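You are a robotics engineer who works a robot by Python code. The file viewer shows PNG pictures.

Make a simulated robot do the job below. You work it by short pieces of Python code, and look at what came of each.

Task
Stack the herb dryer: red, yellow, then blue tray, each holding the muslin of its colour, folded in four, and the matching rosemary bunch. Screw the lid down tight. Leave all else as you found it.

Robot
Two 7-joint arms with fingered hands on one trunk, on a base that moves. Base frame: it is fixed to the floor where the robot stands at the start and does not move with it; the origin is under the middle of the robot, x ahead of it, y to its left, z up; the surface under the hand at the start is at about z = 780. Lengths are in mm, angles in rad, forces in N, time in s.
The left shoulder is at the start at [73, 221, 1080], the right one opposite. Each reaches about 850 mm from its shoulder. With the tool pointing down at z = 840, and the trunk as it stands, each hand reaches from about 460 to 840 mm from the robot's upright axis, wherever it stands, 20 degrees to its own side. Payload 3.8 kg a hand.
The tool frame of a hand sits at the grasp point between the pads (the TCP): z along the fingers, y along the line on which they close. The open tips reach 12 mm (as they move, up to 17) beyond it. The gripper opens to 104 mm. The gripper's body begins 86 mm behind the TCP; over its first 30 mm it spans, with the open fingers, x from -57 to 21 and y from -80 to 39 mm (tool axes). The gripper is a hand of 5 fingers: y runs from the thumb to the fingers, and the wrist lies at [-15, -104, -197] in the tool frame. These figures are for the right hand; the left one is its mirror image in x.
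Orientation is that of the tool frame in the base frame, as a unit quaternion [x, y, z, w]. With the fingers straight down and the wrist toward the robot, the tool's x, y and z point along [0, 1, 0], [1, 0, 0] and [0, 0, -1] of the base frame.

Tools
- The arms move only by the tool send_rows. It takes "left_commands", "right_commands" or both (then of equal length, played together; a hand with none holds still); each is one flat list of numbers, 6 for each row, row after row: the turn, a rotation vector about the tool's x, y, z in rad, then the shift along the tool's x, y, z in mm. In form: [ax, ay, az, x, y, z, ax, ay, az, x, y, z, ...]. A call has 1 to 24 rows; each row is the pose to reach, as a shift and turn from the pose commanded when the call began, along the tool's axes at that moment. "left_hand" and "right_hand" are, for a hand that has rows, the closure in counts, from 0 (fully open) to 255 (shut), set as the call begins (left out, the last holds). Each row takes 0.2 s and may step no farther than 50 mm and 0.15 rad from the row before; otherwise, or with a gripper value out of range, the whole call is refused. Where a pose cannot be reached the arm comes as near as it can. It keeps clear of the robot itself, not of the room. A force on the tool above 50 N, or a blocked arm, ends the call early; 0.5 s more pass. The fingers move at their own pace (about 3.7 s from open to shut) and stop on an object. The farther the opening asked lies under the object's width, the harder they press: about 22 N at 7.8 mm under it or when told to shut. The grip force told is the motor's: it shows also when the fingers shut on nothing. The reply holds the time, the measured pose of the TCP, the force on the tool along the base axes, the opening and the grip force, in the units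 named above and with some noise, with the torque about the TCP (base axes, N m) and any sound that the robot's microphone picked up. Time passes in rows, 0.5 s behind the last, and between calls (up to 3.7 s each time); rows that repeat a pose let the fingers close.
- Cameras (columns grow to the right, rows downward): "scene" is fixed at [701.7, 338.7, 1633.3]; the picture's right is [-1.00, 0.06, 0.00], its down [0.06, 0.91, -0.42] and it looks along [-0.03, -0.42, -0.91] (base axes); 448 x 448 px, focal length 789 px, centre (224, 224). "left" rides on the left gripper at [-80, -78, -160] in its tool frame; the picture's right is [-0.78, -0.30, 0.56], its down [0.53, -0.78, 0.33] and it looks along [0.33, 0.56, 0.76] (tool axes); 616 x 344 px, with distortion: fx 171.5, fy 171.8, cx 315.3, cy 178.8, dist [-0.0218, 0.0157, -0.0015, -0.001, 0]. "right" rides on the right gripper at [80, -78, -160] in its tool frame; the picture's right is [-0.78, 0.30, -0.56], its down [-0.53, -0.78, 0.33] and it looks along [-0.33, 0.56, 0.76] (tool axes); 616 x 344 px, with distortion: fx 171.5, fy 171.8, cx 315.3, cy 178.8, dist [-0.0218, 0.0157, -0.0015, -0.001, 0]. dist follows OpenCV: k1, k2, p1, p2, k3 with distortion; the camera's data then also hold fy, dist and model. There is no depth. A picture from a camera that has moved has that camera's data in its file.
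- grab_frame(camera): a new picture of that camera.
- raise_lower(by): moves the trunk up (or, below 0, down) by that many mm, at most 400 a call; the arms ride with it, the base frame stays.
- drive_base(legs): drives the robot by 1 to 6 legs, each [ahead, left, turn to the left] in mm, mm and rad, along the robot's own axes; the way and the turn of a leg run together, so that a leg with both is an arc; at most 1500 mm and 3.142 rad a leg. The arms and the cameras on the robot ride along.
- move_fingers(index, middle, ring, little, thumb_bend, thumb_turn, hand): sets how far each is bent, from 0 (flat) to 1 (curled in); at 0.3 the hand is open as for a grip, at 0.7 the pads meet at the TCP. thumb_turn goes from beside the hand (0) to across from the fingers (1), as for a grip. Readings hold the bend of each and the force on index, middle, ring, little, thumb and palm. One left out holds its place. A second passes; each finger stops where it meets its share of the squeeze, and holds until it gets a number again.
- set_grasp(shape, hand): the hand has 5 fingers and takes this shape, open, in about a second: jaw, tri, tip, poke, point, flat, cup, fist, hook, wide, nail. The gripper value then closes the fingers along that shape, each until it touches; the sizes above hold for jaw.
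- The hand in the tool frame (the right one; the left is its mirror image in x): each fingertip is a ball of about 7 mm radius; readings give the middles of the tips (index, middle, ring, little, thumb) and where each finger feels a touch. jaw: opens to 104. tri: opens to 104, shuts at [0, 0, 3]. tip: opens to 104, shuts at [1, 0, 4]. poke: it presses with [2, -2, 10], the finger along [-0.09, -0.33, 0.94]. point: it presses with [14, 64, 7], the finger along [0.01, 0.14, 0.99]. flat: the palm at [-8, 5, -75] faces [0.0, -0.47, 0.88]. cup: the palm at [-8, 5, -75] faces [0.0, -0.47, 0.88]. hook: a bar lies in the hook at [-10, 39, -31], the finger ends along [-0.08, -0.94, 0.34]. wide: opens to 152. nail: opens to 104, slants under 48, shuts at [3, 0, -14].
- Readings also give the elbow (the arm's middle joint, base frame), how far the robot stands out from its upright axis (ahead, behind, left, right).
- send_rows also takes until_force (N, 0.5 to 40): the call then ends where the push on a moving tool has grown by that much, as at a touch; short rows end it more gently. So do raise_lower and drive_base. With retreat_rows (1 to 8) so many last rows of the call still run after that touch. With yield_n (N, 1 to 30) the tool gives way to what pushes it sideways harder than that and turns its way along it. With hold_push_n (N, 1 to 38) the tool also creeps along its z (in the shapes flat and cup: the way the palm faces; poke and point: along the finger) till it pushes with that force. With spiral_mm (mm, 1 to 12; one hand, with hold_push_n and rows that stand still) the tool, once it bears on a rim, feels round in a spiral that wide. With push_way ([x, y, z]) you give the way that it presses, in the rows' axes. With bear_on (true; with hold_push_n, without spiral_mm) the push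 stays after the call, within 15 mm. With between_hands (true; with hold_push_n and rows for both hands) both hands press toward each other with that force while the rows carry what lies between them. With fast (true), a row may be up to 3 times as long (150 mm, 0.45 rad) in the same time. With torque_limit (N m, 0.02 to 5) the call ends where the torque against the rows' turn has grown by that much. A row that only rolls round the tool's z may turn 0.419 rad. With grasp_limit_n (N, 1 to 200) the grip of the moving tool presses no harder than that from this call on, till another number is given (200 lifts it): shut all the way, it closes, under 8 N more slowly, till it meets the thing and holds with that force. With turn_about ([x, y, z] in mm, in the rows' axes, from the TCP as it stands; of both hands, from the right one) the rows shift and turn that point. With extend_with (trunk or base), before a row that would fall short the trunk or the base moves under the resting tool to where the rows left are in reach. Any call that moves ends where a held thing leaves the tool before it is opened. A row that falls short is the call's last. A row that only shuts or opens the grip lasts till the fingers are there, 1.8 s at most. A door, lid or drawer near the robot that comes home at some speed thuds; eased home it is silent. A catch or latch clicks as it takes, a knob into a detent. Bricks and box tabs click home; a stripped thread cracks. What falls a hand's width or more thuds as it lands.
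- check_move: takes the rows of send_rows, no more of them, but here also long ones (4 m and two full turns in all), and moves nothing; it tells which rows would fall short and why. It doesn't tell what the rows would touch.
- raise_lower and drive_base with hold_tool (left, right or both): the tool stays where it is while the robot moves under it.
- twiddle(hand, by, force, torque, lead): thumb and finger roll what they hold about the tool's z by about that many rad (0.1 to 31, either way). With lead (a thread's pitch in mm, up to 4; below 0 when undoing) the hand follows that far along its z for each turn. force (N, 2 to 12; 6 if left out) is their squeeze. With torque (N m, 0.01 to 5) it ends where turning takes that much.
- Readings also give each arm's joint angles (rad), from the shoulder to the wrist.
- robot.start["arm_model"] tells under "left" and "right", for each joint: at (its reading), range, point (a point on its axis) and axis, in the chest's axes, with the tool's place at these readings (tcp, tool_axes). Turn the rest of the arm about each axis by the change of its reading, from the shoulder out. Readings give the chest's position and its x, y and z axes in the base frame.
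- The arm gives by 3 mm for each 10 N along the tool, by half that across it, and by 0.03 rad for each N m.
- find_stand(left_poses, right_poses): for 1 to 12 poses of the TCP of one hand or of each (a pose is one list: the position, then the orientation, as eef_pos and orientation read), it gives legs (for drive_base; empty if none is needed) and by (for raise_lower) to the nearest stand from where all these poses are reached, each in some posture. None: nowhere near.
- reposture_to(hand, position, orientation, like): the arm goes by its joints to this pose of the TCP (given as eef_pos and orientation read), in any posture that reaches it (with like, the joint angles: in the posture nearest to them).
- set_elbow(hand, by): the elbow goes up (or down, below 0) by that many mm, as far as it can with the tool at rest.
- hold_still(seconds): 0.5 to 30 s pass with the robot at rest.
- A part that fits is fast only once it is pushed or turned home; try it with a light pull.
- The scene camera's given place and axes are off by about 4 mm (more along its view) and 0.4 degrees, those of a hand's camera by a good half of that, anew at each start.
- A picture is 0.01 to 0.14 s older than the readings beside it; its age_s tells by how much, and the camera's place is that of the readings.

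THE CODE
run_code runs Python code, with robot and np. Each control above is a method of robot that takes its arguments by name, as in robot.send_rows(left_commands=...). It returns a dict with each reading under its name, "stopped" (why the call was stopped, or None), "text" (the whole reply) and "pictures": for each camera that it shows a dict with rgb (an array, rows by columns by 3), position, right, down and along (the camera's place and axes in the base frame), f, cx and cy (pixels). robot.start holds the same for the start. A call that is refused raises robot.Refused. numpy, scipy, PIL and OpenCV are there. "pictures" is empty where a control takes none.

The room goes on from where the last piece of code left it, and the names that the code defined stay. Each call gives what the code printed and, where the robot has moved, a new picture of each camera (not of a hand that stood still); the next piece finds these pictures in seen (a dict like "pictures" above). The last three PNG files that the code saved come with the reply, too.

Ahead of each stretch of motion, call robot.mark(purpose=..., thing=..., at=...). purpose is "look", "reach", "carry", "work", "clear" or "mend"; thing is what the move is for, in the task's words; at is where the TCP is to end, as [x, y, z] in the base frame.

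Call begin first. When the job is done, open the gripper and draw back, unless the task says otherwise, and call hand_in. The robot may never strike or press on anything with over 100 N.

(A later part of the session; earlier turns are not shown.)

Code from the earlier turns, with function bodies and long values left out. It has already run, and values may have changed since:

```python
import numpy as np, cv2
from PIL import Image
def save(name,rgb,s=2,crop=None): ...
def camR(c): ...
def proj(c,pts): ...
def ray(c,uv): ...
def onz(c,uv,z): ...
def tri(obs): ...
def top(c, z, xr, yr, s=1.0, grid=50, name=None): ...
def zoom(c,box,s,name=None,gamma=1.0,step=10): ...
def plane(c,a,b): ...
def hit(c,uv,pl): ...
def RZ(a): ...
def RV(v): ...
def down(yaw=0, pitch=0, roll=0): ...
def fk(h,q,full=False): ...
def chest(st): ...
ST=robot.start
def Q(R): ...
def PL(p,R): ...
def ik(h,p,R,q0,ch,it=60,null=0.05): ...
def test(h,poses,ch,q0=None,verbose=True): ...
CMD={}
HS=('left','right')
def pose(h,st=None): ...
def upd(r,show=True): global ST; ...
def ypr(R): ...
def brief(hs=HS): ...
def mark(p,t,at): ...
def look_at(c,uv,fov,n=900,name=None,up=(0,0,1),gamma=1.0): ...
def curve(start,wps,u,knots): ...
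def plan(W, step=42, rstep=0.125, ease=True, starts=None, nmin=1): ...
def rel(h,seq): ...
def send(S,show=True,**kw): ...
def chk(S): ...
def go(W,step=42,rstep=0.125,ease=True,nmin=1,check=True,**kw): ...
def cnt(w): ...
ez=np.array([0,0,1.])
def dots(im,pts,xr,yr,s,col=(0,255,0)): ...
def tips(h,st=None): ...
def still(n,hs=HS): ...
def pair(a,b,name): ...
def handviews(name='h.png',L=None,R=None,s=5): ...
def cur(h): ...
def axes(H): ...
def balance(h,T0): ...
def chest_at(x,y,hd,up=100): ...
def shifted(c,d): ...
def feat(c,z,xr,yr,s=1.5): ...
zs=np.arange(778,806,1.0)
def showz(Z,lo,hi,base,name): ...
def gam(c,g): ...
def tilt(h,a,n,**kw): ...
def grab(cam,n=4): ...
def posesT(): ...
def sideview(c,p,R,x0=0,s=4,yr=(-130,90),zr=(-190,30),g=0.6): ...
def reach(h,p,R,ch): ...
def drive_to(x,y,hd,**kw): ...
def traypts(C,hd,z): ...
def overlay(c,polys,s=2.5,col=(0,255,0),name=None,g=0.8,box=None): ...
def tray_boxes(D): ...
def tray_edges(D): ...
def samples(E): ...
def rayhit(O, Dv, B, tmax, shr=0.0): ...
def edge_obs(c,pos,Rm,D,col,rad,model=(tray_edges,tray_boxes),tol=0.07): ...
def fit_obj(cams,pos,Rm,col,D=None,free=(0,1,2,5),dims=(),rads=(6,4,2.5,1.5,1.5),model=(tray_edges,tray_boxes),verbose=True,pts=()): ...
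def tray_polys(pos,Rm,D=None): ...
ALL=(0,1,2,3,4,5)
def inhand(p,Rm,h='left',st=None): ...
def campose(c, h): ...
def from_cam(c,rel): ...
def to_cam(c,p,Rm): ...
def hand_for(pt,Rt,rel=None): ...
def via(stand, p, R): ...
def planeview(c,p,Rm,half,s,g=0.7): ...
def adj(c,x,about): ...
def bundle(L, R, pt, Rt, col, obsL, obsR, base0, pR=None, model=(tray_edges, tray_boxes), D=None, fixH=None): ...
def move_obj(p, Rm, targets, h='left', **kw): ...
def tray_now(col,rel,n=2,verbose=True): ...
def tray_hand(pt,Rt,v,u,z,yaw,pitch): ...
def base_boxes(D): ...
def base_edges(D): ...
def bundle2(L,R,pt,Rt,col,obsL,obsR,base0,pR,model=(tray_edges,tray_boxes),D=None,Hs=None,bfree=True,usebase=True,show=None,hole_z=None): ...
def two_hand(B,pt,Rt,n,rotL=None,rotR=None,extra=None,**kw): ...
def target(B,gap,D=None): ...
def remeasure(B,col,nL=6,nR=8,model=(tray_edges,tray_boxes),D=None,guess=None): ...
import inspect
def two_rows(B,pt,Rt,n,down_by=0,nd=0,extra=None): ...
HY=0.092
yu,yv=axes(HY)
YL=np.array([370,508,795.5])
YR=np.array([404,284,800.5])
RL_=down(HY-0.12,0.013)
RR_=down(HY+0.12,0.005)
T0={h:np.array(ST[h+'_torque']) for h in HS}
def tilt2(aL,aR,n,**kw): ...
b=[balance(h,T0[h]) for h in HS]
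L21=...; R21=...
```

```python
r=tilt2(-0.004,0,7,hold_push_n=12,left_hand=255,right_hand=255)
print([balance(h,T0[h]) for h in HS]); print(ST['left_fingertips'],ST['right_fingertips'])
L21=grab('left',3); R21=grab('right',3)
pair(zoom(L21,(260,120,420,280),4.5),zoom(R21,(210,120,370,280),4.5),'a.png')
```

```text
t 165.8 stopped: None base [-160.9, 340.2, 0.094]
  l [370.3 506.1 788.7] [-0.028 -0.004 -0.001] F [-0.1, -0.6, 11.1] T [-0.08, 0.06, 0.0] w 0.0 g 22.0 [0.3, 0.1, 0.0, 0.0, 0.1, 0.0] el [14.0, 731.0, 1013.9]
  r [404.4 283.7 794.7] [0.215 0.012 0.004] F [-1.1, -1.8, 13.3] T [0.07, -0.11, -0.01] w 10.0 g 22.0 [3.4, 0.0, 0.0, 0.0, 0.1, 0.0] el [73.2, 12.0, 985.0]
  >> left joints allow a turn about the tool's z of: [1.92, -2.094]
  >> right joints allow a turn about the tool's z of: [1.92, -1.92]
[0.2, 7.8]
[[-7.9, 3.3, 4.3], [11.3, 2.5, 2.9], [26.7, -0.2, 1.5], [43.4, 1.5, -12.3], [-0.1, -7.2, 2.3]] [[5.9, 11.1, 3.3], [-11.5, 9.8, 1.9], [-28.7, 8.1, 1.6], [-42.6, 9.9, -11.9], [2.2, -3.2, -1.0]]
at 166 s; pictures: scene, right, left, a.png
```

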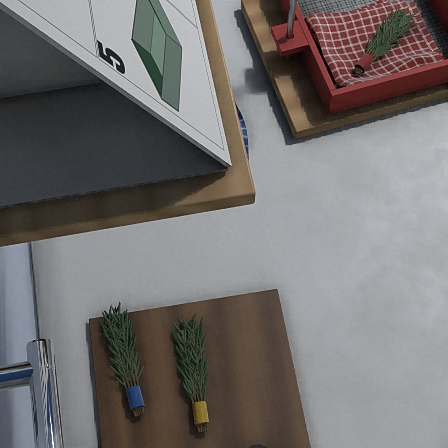

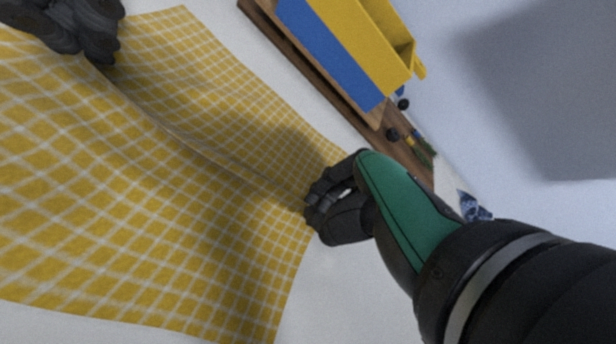

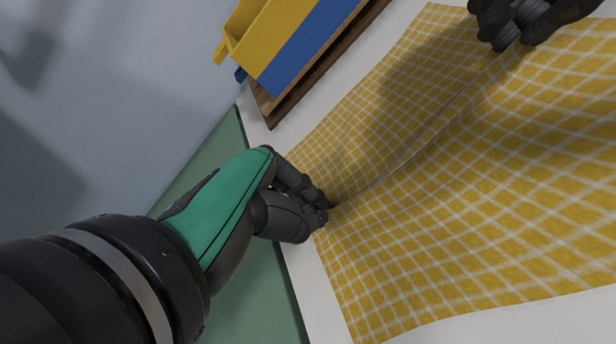

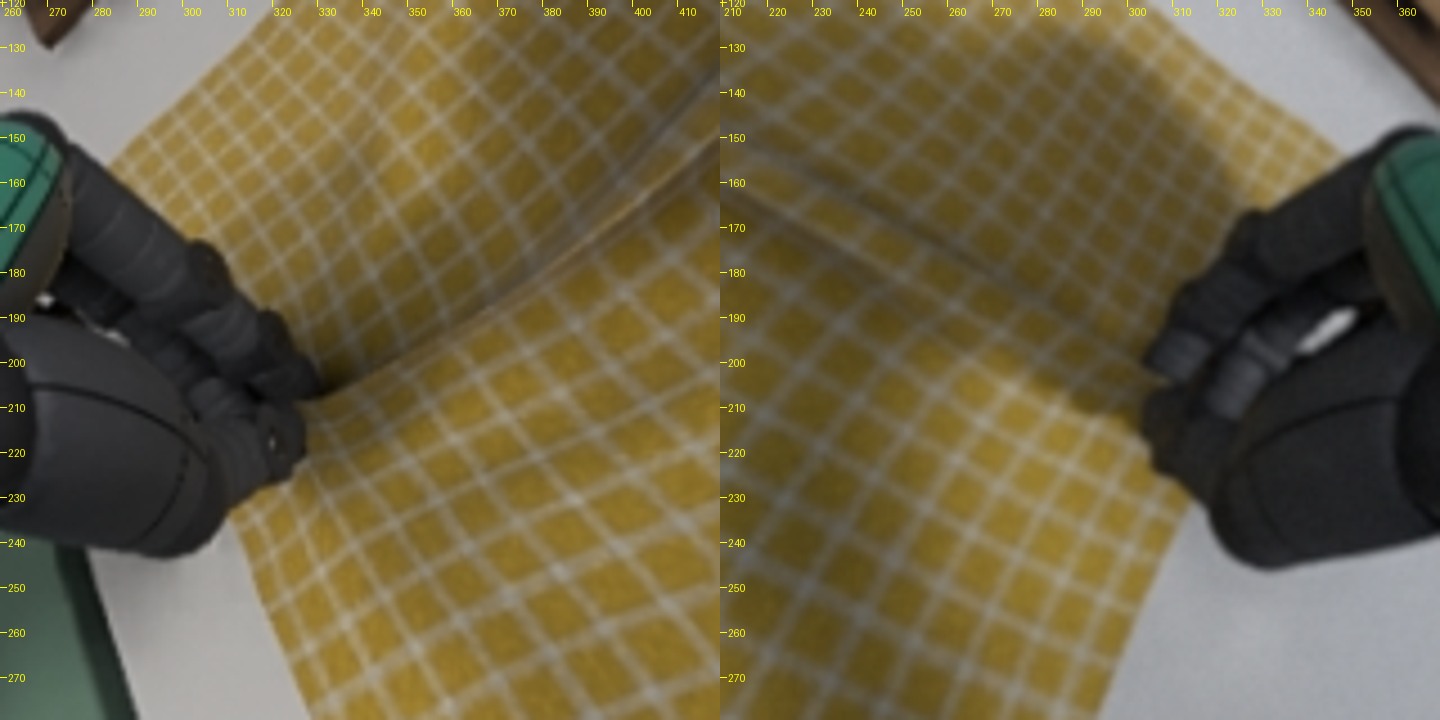

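```python
pl,Rl=pose('left'); pr,Rr=pose('right'); YL0,YR0=pl.copy(),pr.copy()
mark('work','yellow muslin',pl+yu*120+ez*168)
r=send({'left':[(pl+ez*d,Rl) for d in (5,14,28,45)],'right':[(pr+ez*d,Rr) for d in (5,14,28,45)]})
def held(h):
    t=np.array(ST[h+'_fingertips']); return ST[h+'_finger_force']>15 and t[0,1]-t[4,1]>6
print([held(h) for h in HS],ST['left_fingertips'],ST['right_fingertips'])
def both(u,z,pit,sp=0): return {'left':(YL0+yu*u+yv*sp+ez*z,down(HY-0.12,pit)),'right':(YR0+yu*u-yv*sp+ez*z,down(HY+0.12,pit))}
def seq(*a): return {h:[x[h] for x in a] for h in HS}
if all(held(h) for h in HS):
    r=go(seq(both(12,110,0.02),both(55,160,0.05),both(120,168,0.1)),step=26)
    print([held(h) for h in HS])
L22=grab('left',3); R22=grab('right',3)
```

```text
t 167.1 stopped: None base [-160.9, 340.2, 0.094]
  l [370.6 506.7 827.4] [-0.028 -0.013  0.001] F [0.6, -1.3, 0.0] T [0.01, 0.04, 0.0] w 0.0 g 22.1 [0.0, 0.1, 0.1, 0.0, 0.0, 0.0] el [18.0, 738.0, 1024.1]
  r [404.2 284.  831.4] [ 0.215 -0.001  0.002] F [-0.5, 1.2, 0.3] T [-0.02, -0.03, -0.01] w 5.3 g 21.9 [0.1, 0.0, 0.1, 0.0, 0.0, 0.0] el [80.1, 8.9, 994.1]
  >> left joints allow a turn about the tool's z of: [2.094, -2.269]
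  >> right joints allow a turn about the tool's z of: [2.094, -2.094]
[np.True_, np.True_] [[-7.9, 3.3, 4.3], [11.3, 2.5, 2.9], [26.7, -0.2, 1.5], [43.4, 1.5, -12.3], [-0.2, -6.3, 1.7]] [[6.4, 12.0, 4.4], [-11.6, 7.3, 2.9], [-28.1, 4.9, 0.4], [-41.8, 7.0, -12.3], [1.0, -2.3, -0.1]]
check: every row is in reach
t 169.6 stopped: None base [-160.9, 340.2, 0.094]
  l [489.6 517.4 956.2] [-0.03   0.093 -0.001] F [0.4, -1.4, 0.4] T [-0.06, 0.04, -0.02] w 0.0 g 22.3 [0.0, 0.0, 0.0, 0.0, 0.0, 0.0] el [86.9, 696.0, 1077.1]
  r [524.1 295.  963.4] [ 0.214  0.097 -0.002] F [-0.9, 1.6, 0.3] T [0.03, -0.05, 0.01] w 5.3 g 22.1 [0.0, 0.0, 0.1, 0.0, 0.0, 0.1] el [152.1, 66.0, 1061.0]
  >> left joints allow a turn about the tool's z of: [1.396, -1.571]
  >> right joints allow a turn about the tool's z of: [1.396, -1.222]
[np.True_, np.True_]
at 171 s; pictures: scene, right, left
```

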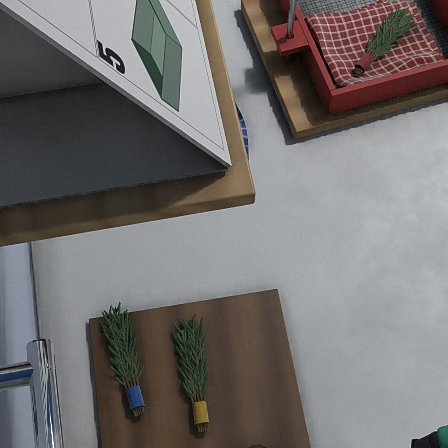

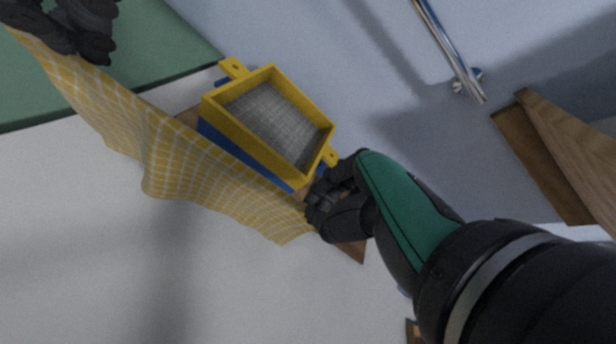

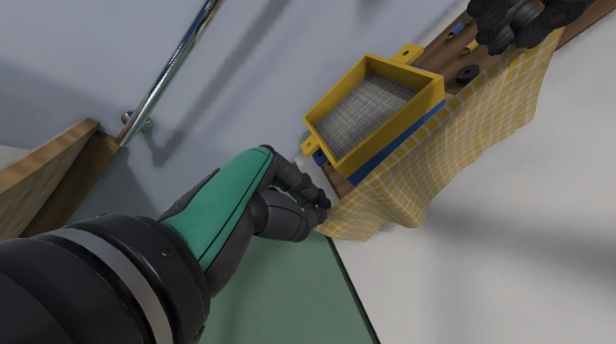

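```python
mark('work','yellow muslin',YL0-yu*98+ez*10)
r=go(seq(both(84,140,0.14,-1),both(28,98,0.2,-1),both(-32,52,0.27,-1),both(-76,21,0.32,-1),both(-100,10,0.33,-1)),step=22)
L23=grab('left',3); R23=grab('right',3)
pair(top(L23,783,(200,560),(190,600),1.8),top(R23,788,(200,560),(190,600),1.8),'a.png')
```

```text
check: every row is in reach
t 174.3 stopped: None base [-160.9, 340.2, 0.094]
  l [272.2 495.6 797.2] [-0.023  0.333 -0.002] F [0.3, 0.2, 0.4] T [-0.04, 0.05, -0.06] w 0.0 g 22.3 [0.1, 0.1, 0.0, 0.0, 0.0, 0.0] el [-83.9, 776.1, 1001.0]
  r [304.7 276.2 802.6] [0.205 0.331 0.   ] F [-0.4, 0.7, 0.2] T [-0.02, -0.02, -0.05] w 5.2 g 22.3 [0.0, 0.0, 0.0, 0.0, 0.0, 0.0] el [-25.0, -52.0, 968.9]
  >> left joints allow a turn about the tool's z of: [1.047, -1.92]
  >> right joints allow a turn about the tool's z of: [1.92, -4.887]
at 174 s; pictures: scene, right, left, a.png
```

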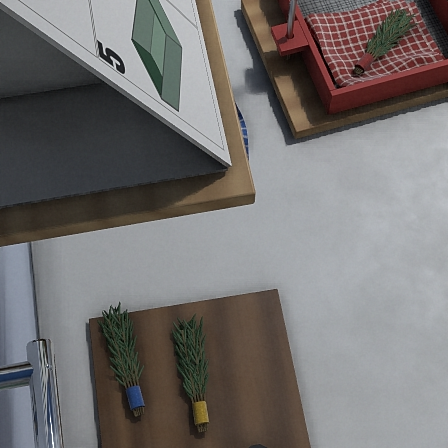

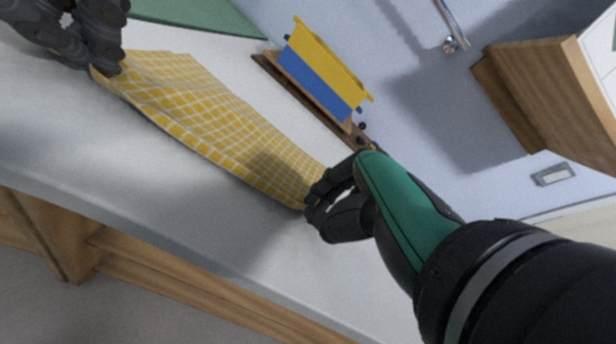

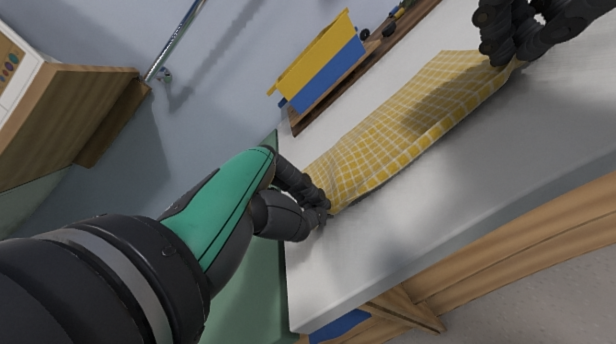

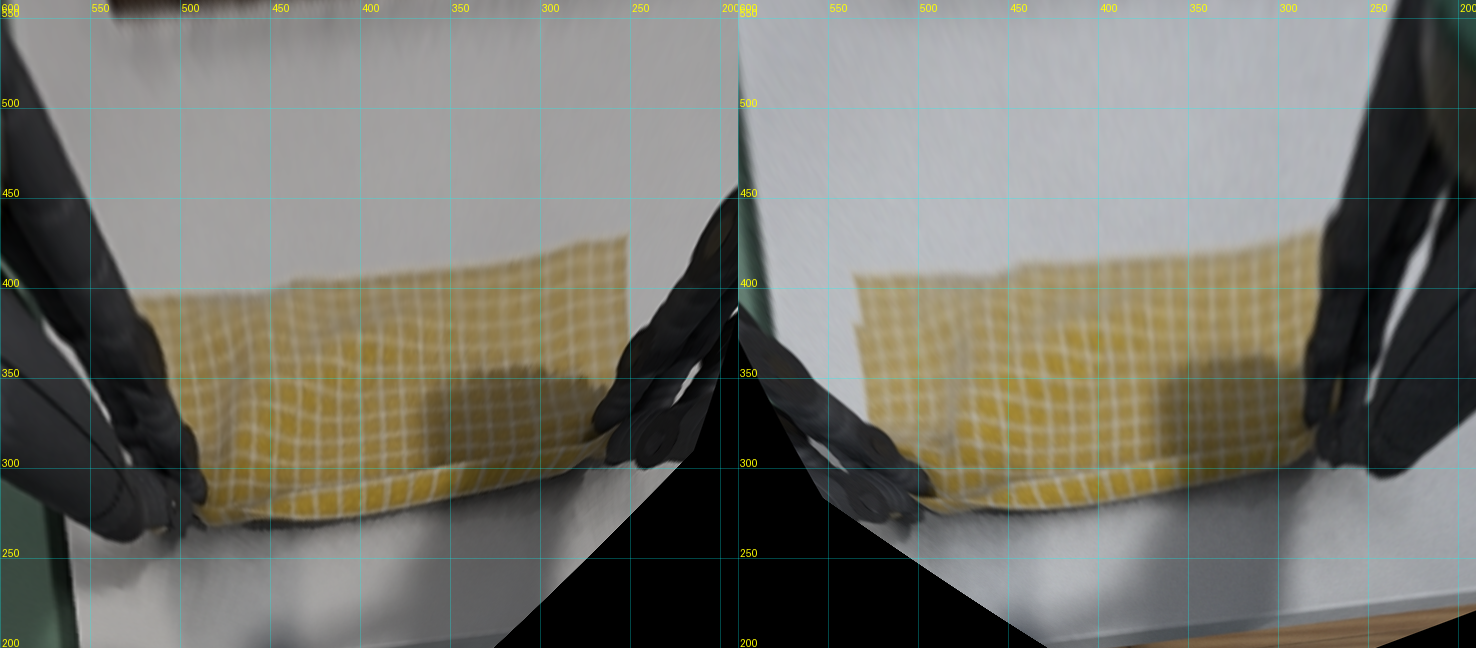

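```python
L23=grab('left',8); R23=grab('right',8)
zoom(R23,(80,35,340,215),6,'a.png',gamma=1.2); zoom(L23,(290,35,540,225),6,'b.png',gamma=1.0)
pair(zoom(R22,(0,20,330,260),2.4),zoom(L22,(290,20,600,260),2.4),'c.png')
```

```text
at 174 s; pictures: a.png, b.png, c.png
```

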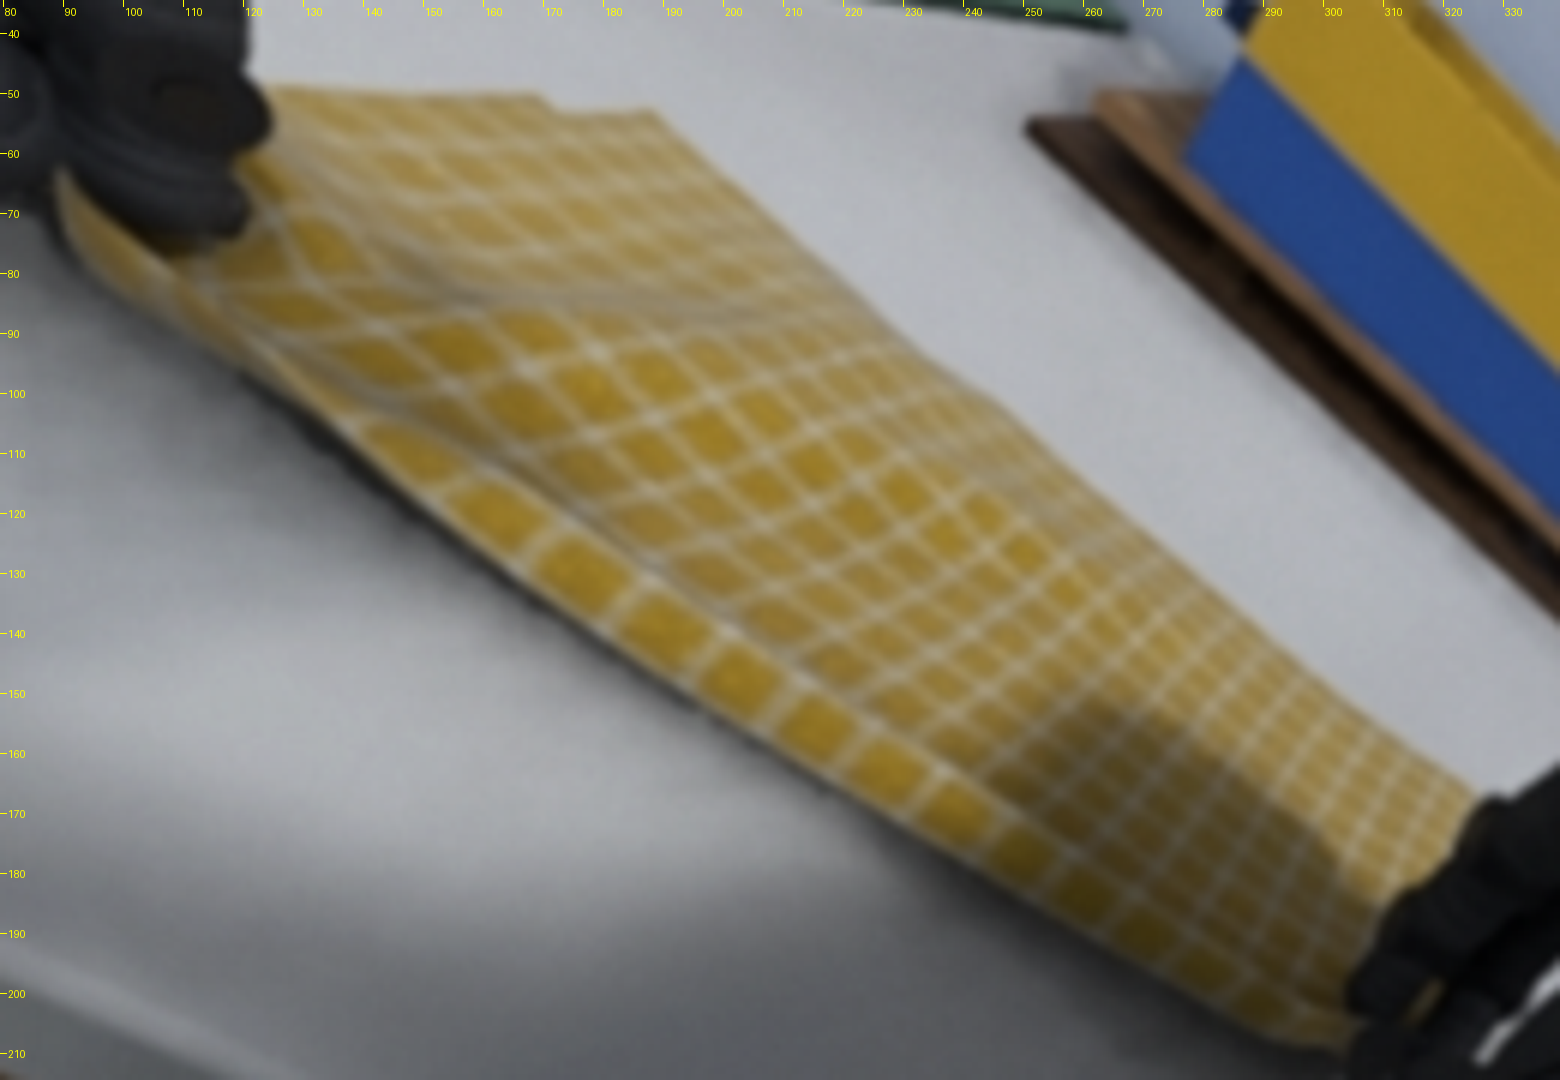

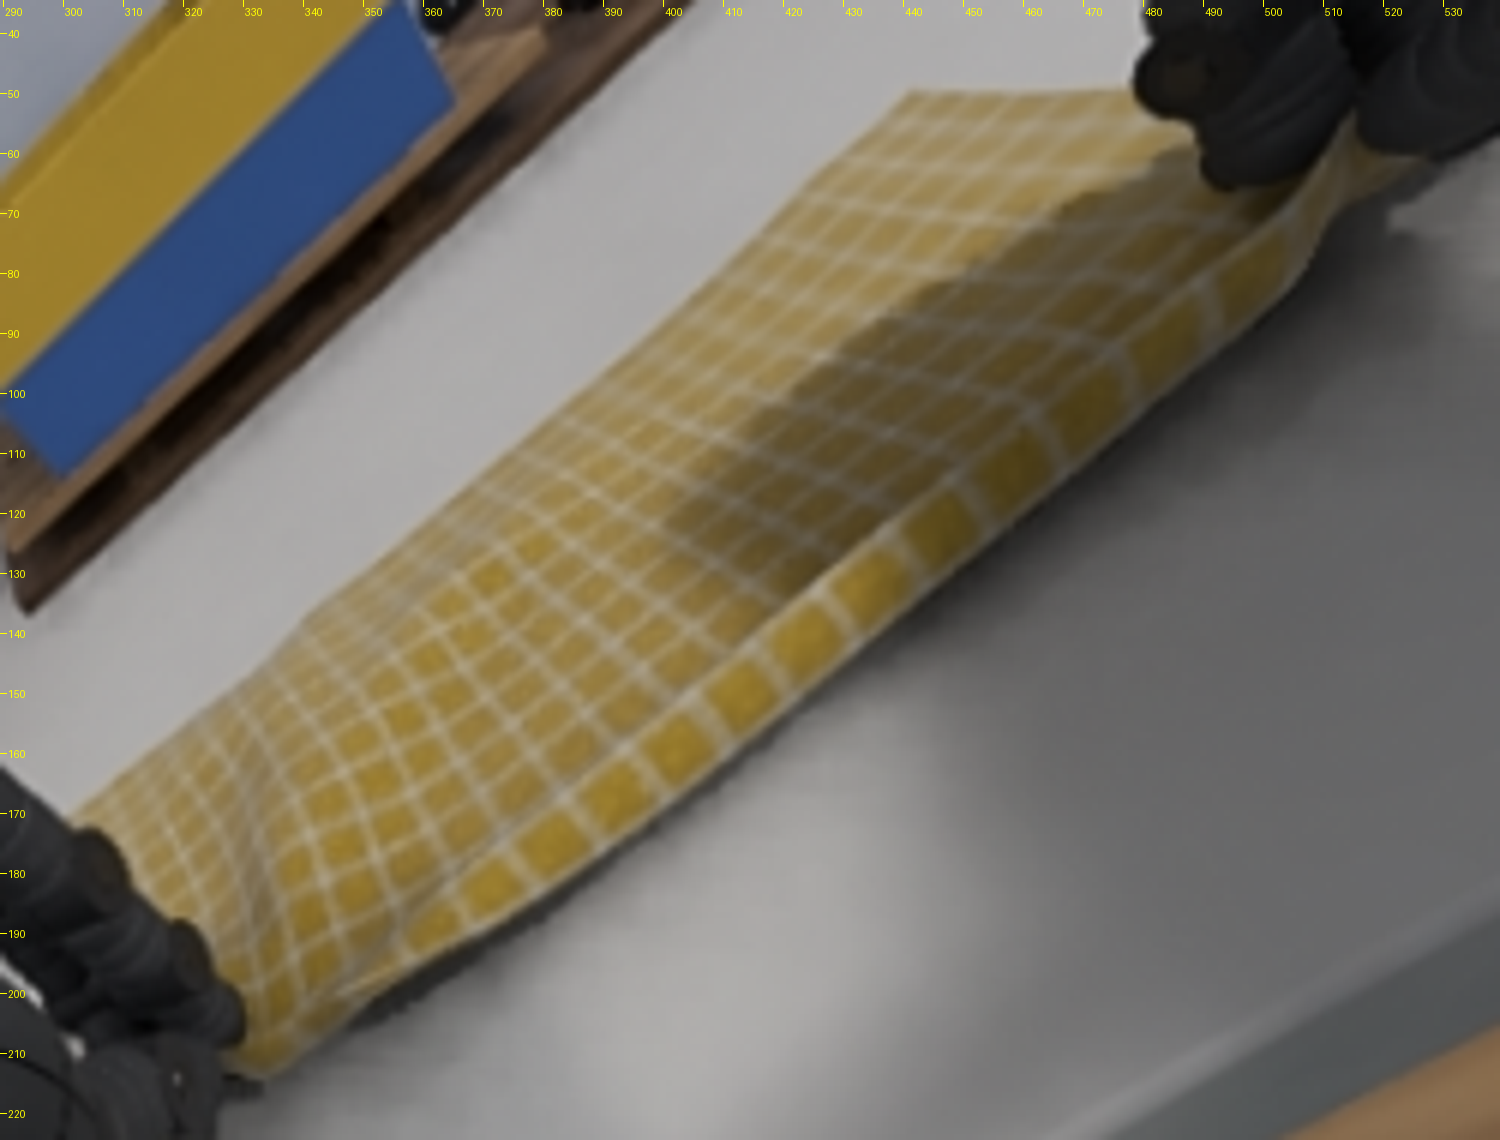

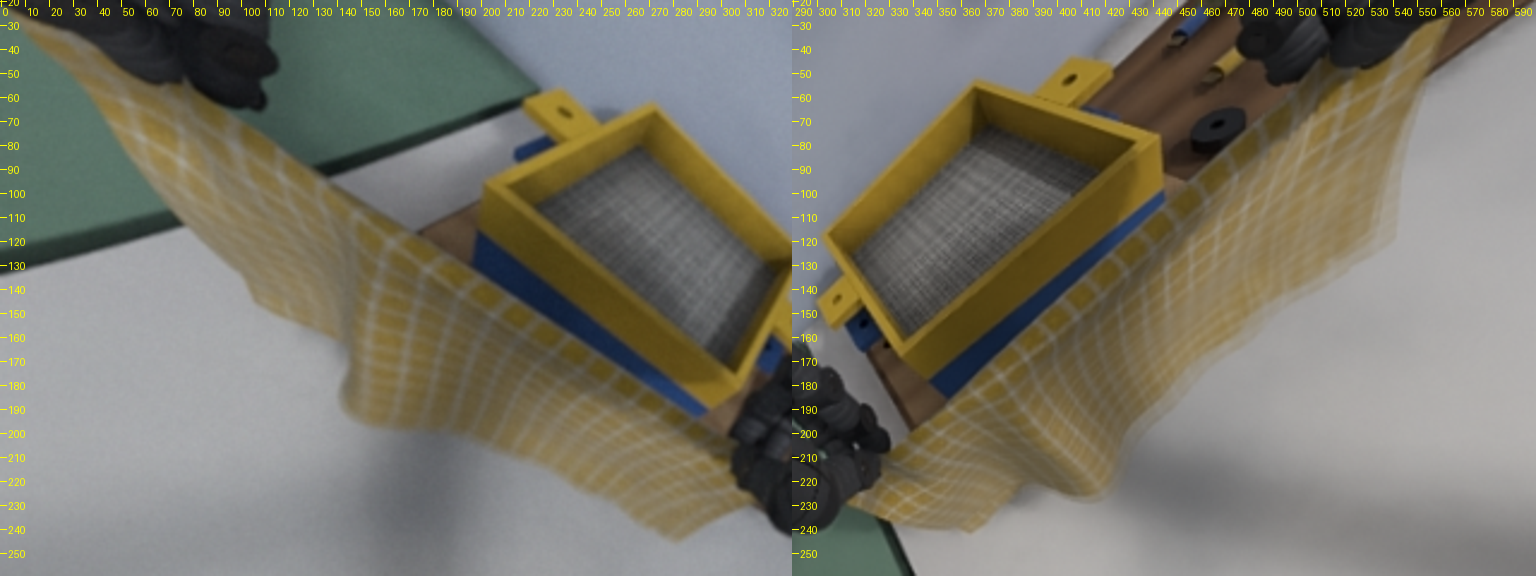

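```python
mark('work','yellow muslin',YL0-yu*150+ez*10)
r=go(seq(both(-125,12,0.33,-1),both(-150,10,0.33,-1)),step=14)
L24=grab('left',6); R24=grab('right',6)
pair(top(L24,783,(170,460),(190,600),1.8),top(R24,788,(170,460),(190,600),1.8),'a.png')
zoom(R24,(80,35,340,215),5,'b.png',gamma=1.2)
```

```text
check: every row is in reach
t 175.8 stopped: None base [-160.9, 340.2, 0.094]
  l [220.9 491.3 798.9] [-0.031  0.334 -0.002] F [-0.1, -0.5, 0.3] T [-0.02, -0.01, -0.02] w 0.0 g 22.1 [0.1, 0.1, 0.0, 0.0, 0.0, 0.0] el [-109.2, 788.9, 1010.0]
  r [255.3 270.8 804.3] [0.214 0.33  0.   ] F [-0.2, 0.8, 0.2] T [0.01, 0.01, 0.01] w 5.2 g 21.9 [0.0, 0.0, 0.0, 0.0, 0.0, 0.0] el [-49.1, -72.0, 977.9]
  >> left joints allow a turn about the tool's z of: [1.222, -1.92]
  >> right joints allow a turn about the tool's z of: [1.92, -5.236]
at 176 s; pictures: scene, right, left, a.png, b.png
```

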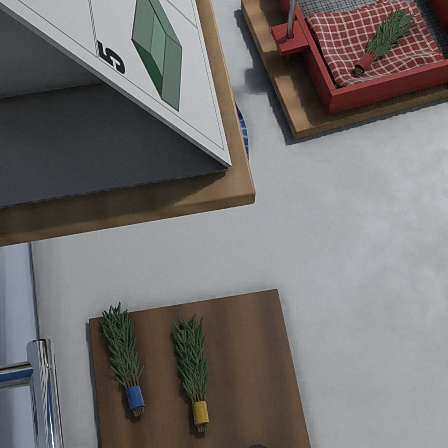

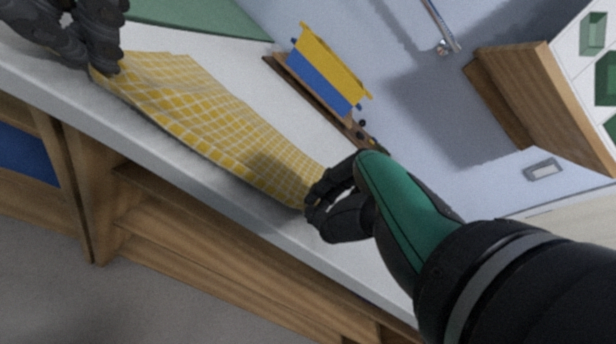

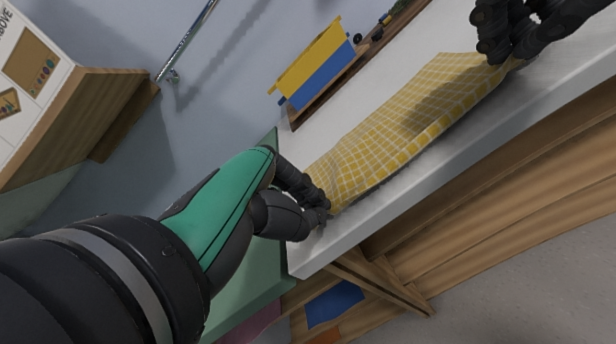

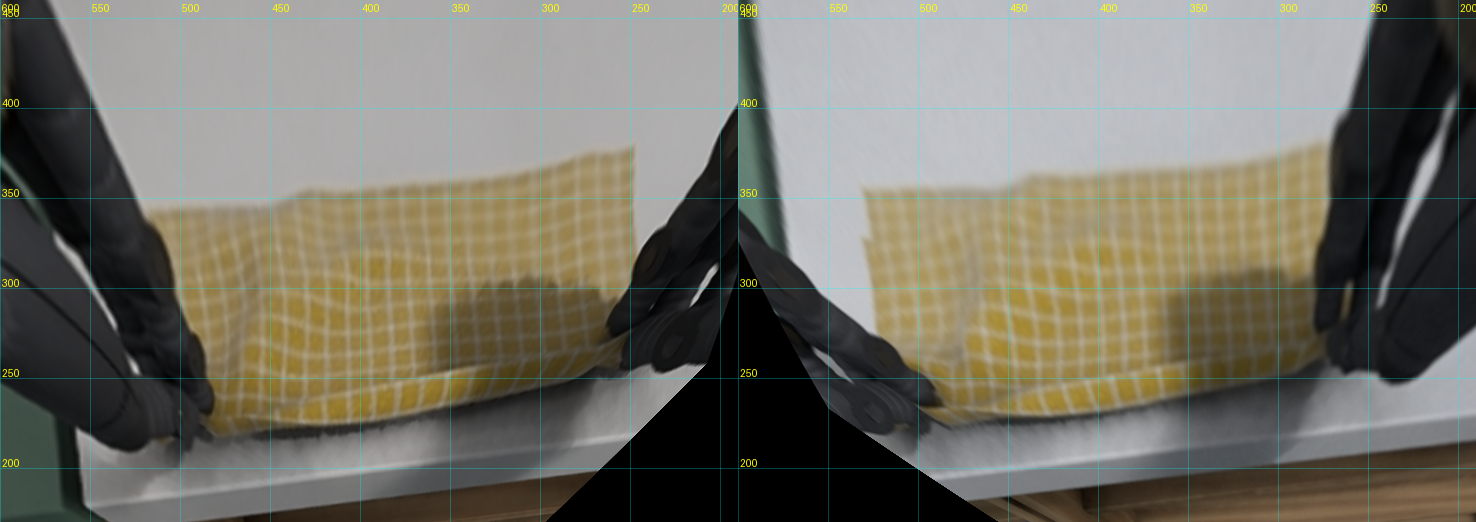

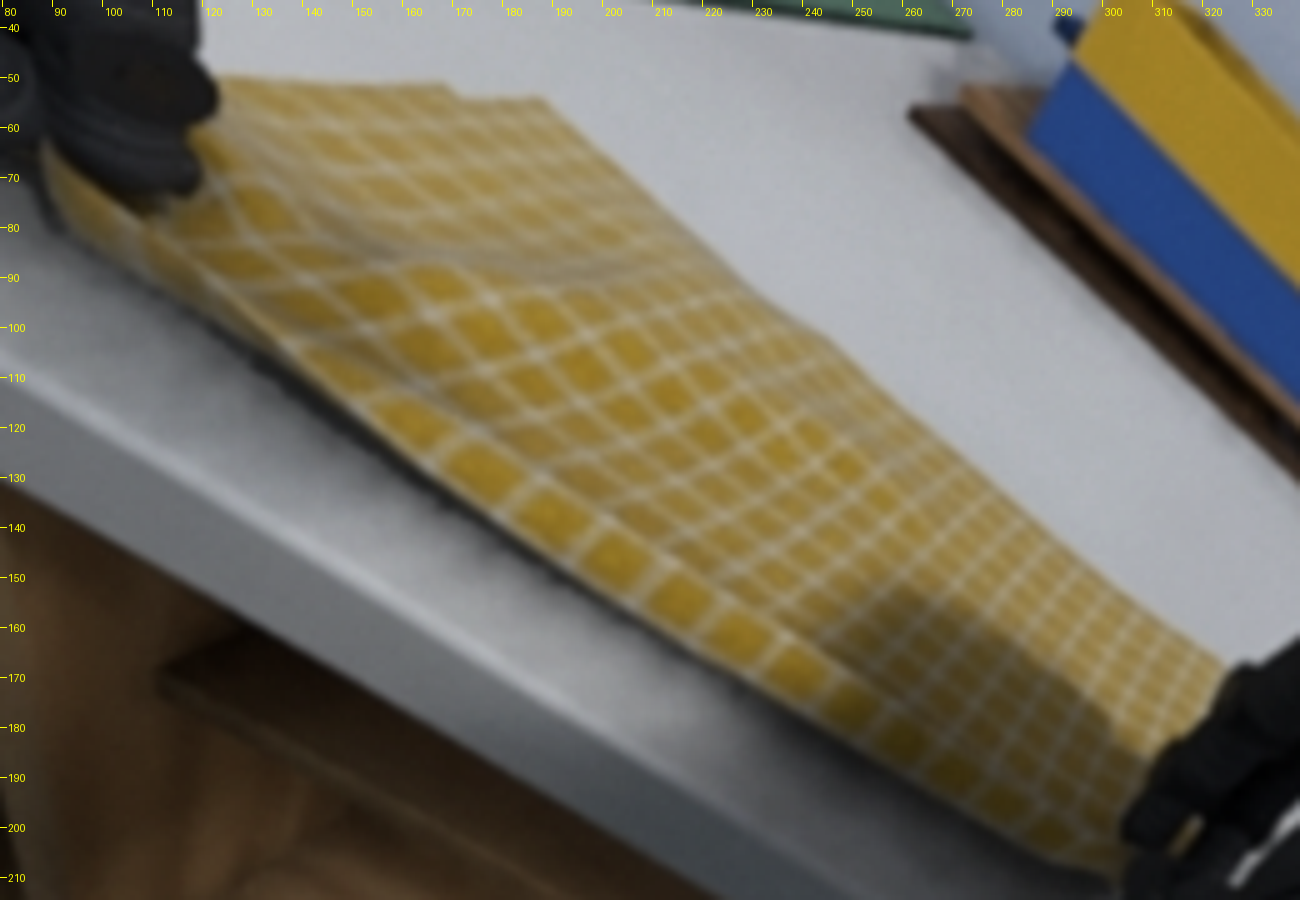

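```python
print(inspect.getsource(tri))
def stereo_height(L,R,xr,yr,zs,off=(7,6,5),s=1.0,win=9):
    xs=np.arange(xr[1],xr[0],-1/s); ys=np.arange(yr[1],yr[0],-1/s); X,Y=np.meshgrid(xs,ys,indexing='ij'); out=[]
    def g(c,z,o):
        uv=np.nan_to_num(proj(c,np.stack([X+o[0],Y+o[1],np.full_like(X,z+o[2])],-1)),nan=-1e4).astype(np.float32)
        im=cv2.remap(np.asarray(c['rgb']).astype(np.float32),uv[...,0],uv[...,1],cv2.INTER_CUBIC)
        b=im[...,2]/(im[...,0]+5); b=cv2.GaussianBlur(b,(0,0),1.0*s)-cv2.GaussianBlur(b,(0,0),5*s); return b
    for z in zs:
        a=g(L,z,(0,0,0)); b=g(R,z,off); G=lambda x: cv2.GaussianBlur(x,(0,0),win*s)
        out.append(G(a*b)/np.sqrt(G(a*a)*G(b*b)+1e-12))
    return np.array(out),xs,ys
# calibrate offset from board corner / tray
pyl,Ryl,_=fit_obj([L22],np.array([686,407,897.]),RZ(0.093),'yellow',free=ALL,rads=(8,6,4,2.5,1.5,1.5))
pyr,Ryr,_=fit_obj([R22],np.array([692,412,902.]),RZ(0.093),'yellow',free=ALL,rads=(8,6,4,2.5,1.5,1.5))
for a,b in[((365,241),(105,145)),((540,118),(282,245)),((420,226),(143,192)),((385,221),(138,160))]:
    print(tri([L22,R22],[a,b]) if True else 0)
```

```text
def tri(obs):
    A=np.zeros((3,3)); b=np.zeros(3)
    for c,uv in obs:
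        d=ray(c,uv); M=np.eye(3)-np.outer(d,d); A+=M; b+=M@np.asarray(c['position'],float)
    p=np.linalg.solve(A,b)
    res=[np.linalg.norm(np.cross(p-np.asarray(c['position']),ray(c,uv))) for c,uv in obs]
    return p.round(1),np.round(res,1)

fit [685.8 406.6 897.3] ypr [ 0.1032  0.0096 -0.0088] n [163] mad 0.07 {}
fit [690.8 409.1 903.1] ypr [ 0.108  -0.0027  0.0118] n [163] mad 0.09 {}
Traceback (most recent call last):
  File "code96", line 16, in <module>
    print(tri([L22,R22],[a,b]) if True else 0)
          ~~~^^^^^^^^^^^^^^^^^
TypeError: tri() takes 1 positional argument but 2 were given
at 176 s; pictures: none, as the robot has not moved
```

```python
def shift_cam(c,d):
    o=dict(c); o['position']=np.asarray(c['position'],float)+d; return o
R22s=shift_cam(R22,pyl-pyr)
for a,b in[((365,241),(105,145)),((540,118),(282,245)),((420,226),(143,192)),((385,221),(138,160))]:
    print(tri([(L22,a),(R22s,b)]))
print(pose('left',L22['st'])[0],pose('right',L22['st'])[0])
import matplotlib; matplotlib.use('Agg'); import matplotlib.pyplot as plt
zs=np.arange(778,802,1.0)
fig,ax=plt.subplots(2,2,figsize=(16,9))
for k,off in enumerate([(7,6,5),(9,4,5)]):
    C,xs,ys=stereo_height(L24,R24,(210,390),(240,540),zs,off=off,win=6)
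    hh=zs[C.argmax(0)]; m=ax[k,0].imshow(np.where(C.max(0)>0.5,hh,np.nan),extent=(540,240,210,390),cmap='jet'); plt.colorbar(m,ax=ax[k,0]); ax[k,1].imshow(C.max(0),extent=(540,240,210,390),vmin=0,vmax=1)
plt.tight_layout(); plt.savefig('a.png',dpi=80)
```

```text
(array([476.7, 520.4, 822.8]), array([0.5, 0.5]))
(array([505.6, 264.2, 847.2]), array([3.1, 3.1]))
(array([452.7, 437.5, 858.5]), array([1., 1.]))
(array([477. , 471.4, 858. ]), array([0.6, 0.6]))
[489.6 517.4 956.2] [524.1 295.  963.4]
Traceback (most recent call last):
  File "code97", line 7, in <module>
    import matplotlib; matplotlib.use('Agg'); import matplotlib.pyplot as plt
    ^^^^^^^^^^^^^^^^^
ModuleNotFoundError: No module named 'matplotlib'
at 176 s; pictures: none, as the robot has not moved
```

```python
zs=np.arange(778,804,1.0); rows=[]
for k,off in enumerate([(7,6,5),(9,3,5)]):
    C,xs,ys=stereo_height(L24,R24,(210,390),(240,540),zs,off=off,win=6)
    hh=zs[C.argmax(0)]; im=cv2.applyColorMap(((hh-778)/26*255).astype(np.uint8),cv2.COLORMAP_JET)[...,::-1].copy(); im[C.max(0)<0.45]=0
    rows.append(np.hstack([im,np.repeat((C.max(0).clip(0,1)*255).astype(np.uint8)[...,None],3,2)]))
    print(hh[20:160:14,30:270:20].astype(int))
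Image.fromarray(cv2.resize(np.vstack(rows),None,fx=2.5,fy=2.5,interpolation=cv2.INTER_NEAREST)).save('a.png')
```

```text
[[780 778 778 780 782 781 781 781 781 782 783 793]
 [787 789 785 785 784 780 780 780 780 781 797 782]
 [779 797 796 787 784 781 781 780 780 798 781 782]
 [780 781 785 788 803 783 796 796 780 780 781 782]
 [791 781 784 789 787 785 782 781 796 796 797 782]
 [794 779 782 789 788 784 779 780 780 796 797 782]
 [797 778 796 789 787 780 779 779 795 796 797 782]
 [800 779 795 788 781 778 779 795 795 796 797 798]
 [801 793 785 785 778 779 795 795 795 797 797 799]
 [788 784 782 780 778 795 795 795 795 796 797 792]]
[[779 778 778 780 783 783 784 784 786 787 788 792]
 [785 784 784 786 788 786 786 793 794 795 798 801]
 [784 796 790 791 788 785 785 799 800 802 786 787]
 [783 786 803 792 789 786 801 801 801 785 786 787]
 [794 785 789 793 791 801 800 800 800 801 786 802]
 [797 785 787 793 792 790 786 800 800 800 801 787]
 [800 783 800 794 793 787 802 800 800 800 801 787]
 [803 783 799 793 790 784 800 800 800 800 801 803]
 [778 786 799 792 784 800 799 799 800 801 801 803]
 [779 797 788 786 783 799 799 799 800 801 778 778]]
at 176 s; pictures: a.png
```

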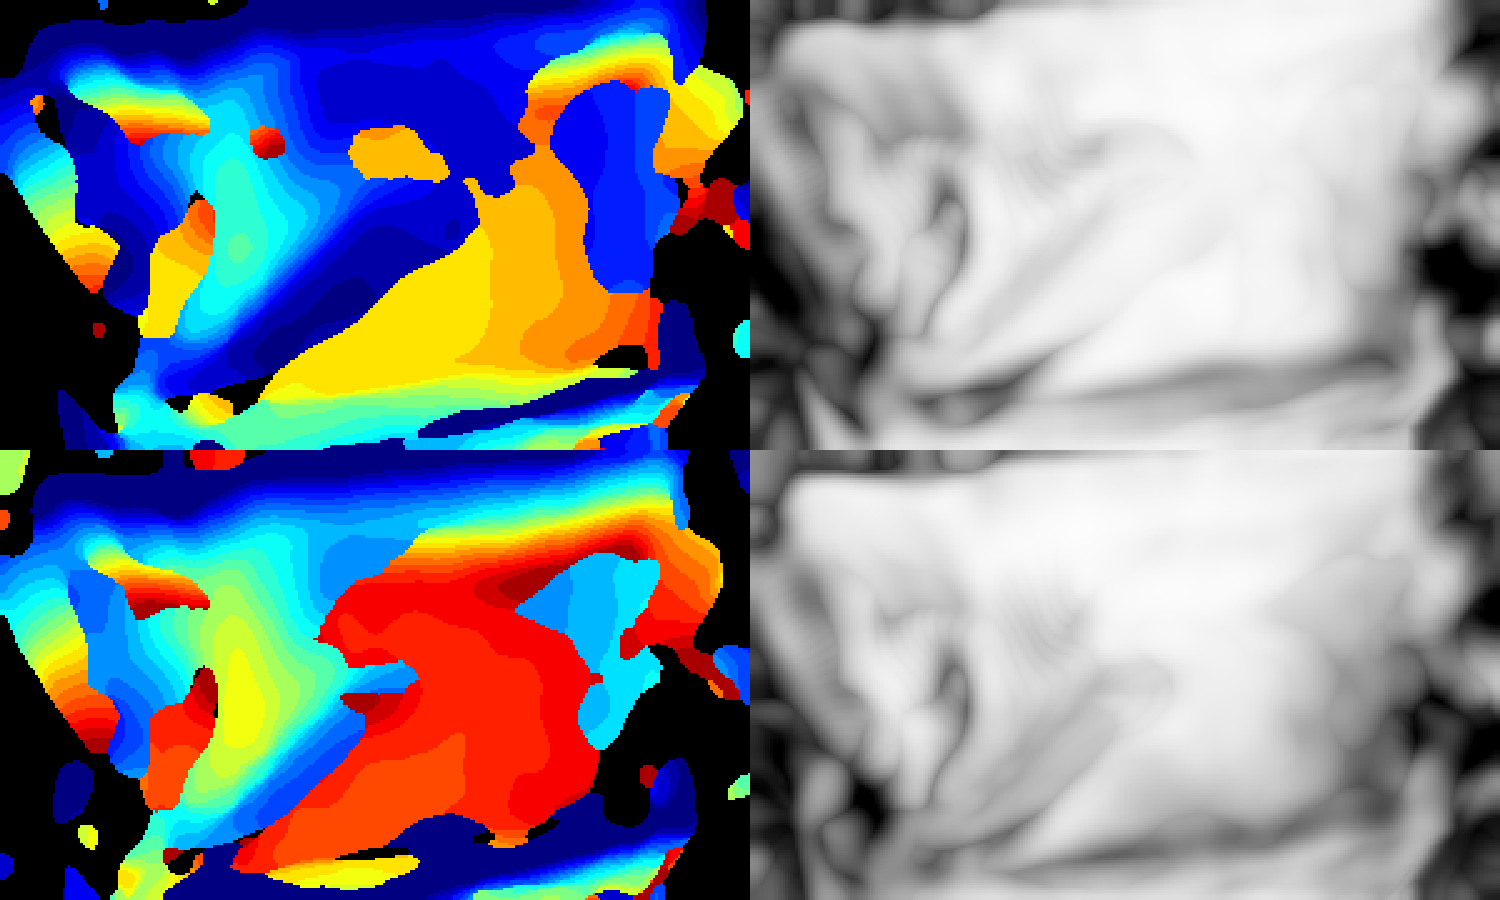

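```python
mark('mend','yellow muslin',YL0-yu*125+ez*175)
r=go(seq(both(-140,70,0.22,-1),both(-125,175,0.08,-1)),step=30)
print([held(h) for h in HS])
L25=grab('left',4); R25=grab('right',4)
pair(zoom(R25,(0,20,330,300),2.4),zoom(L25,(290,20,616,300),2.4),'c.png')
```

```text
check: every row is in reach
t 177.6 stopped: None base [-160.9, 340.2, 0.094]
  l [245.4 493.6 963.3] [-0.03   0.076  0.007] F [0.5, -1.1, -0.2] T [-0.04, 0.03, -0.03] w 0.0 g 22.3 [0.1, 0.1, 0.0, 0.0, 0.0, 0.1] el [-23.0, 783.0, 1044.0]
  r [279.3 272.8 970.2] [ 0.214  0.084 -0.002] F [-0.5, 1.6, -0.3] T [-0.03, -0.06, -0.03] w 5.2 g 22.2 [0.0, 0.1, 0.1, 0.0, 0.0, 0.0] el [54.1, -32.8, 998.9]
  >> left joints allow a turn about the tool's z of: [4.189, -0.524]
  >> right joints allow a turn about the tool's z of: [0.524, -4.014]
[np.True_, np.True_]
at 179 s; pictures: scene, right, left, c.png
```

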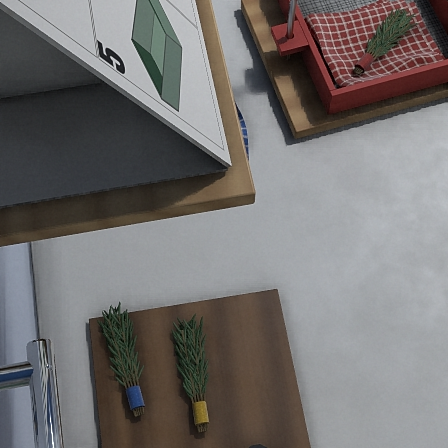

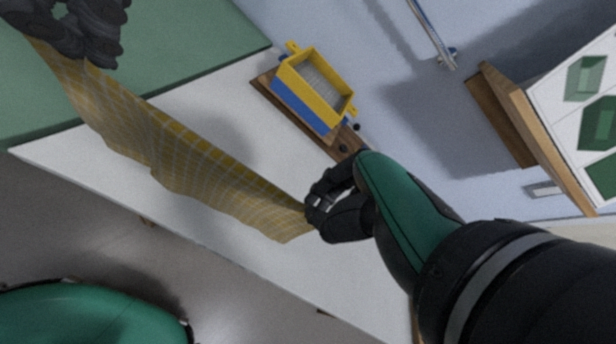

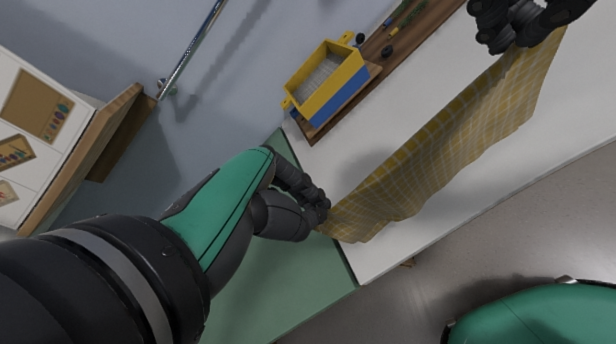

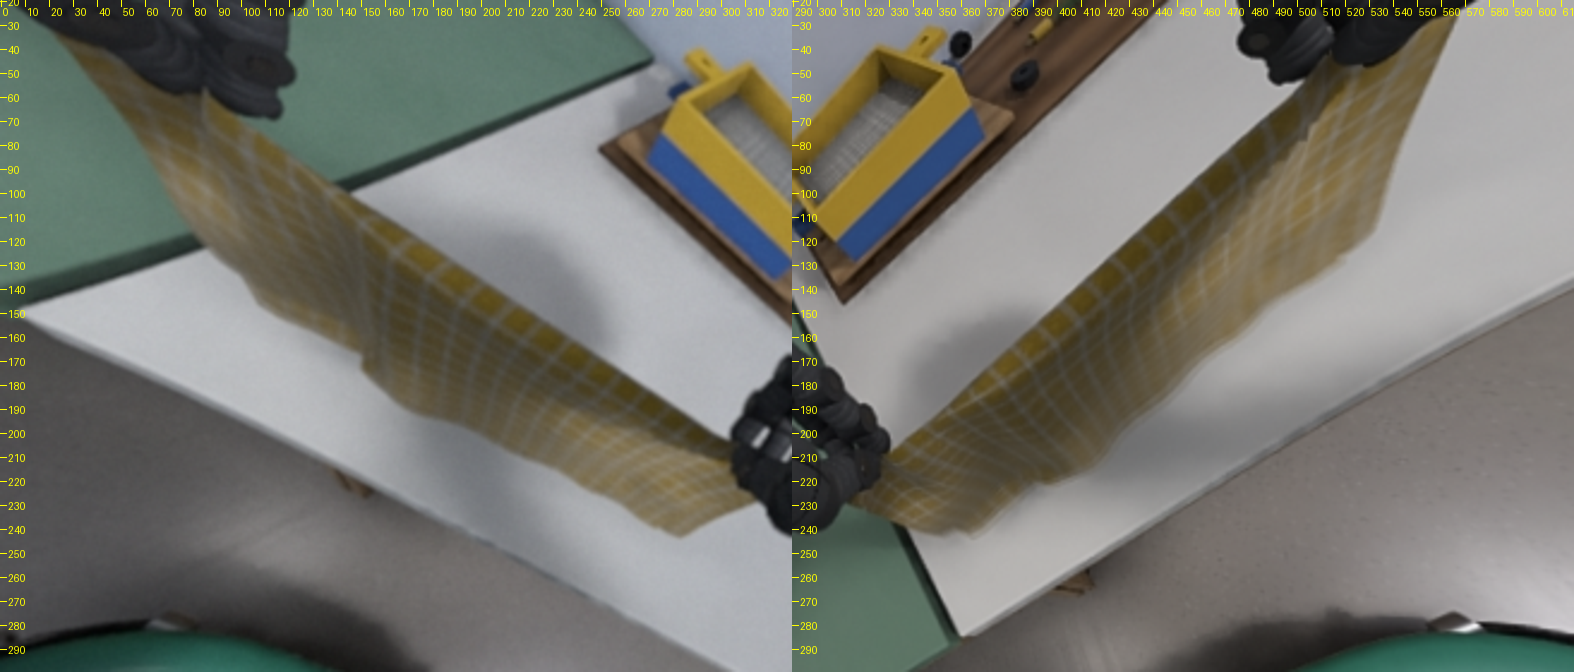

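```python
mark('work','yellow muslin',YL0+yu*80+ez*9)
r=go(seq(both(-92,142,0.05,-1),both(-40,99,0.0,-1),both(17,53,-0.06,-1),both(57,22,-0.1,-1),both(80,10,-0.12,-1)),step=22)
L26=grab('left',5); R26=grab('right',5)
pair(top(L26,782,(270,540),(200,600),1.9),top(R26,787,(270,540),(200,600),1.9),'a.png')
```

```text
check: every row is in reach
t 182.1 stopped: None base [-160.9, 340.2, 0.094]
  l [451.3 511.5 799.8] [-0.03  -0.12  -0.006] F [0.0, 0.1, 0.4] T [-0.11, 0.0, -0.04] w 0.0 g 22.0 [0.1, 0.0, 0.1, 0.1, 0.1, 0.0] el [72.0, 665.8, 1027.0]
  r [483.8 292.8 805. ] [ 0.21  -0.121 -0.   ] F [-0.9, 0.6, -0.2] T [-0.03, -0.13, -0.03] w 4.8 g 21.6 [0.0, 0.1, 0.1, 0.0, 0.1, 0.1] el [128.0, 89.1, 1016.1]
  >> left joints allow a turn about the tool's z of: [1.047, -1.222]
  >> right joints allow a turn about the tool's z of: [1.047, -0.873]
at 182 s; pictures: scene, right, left, a.png
```

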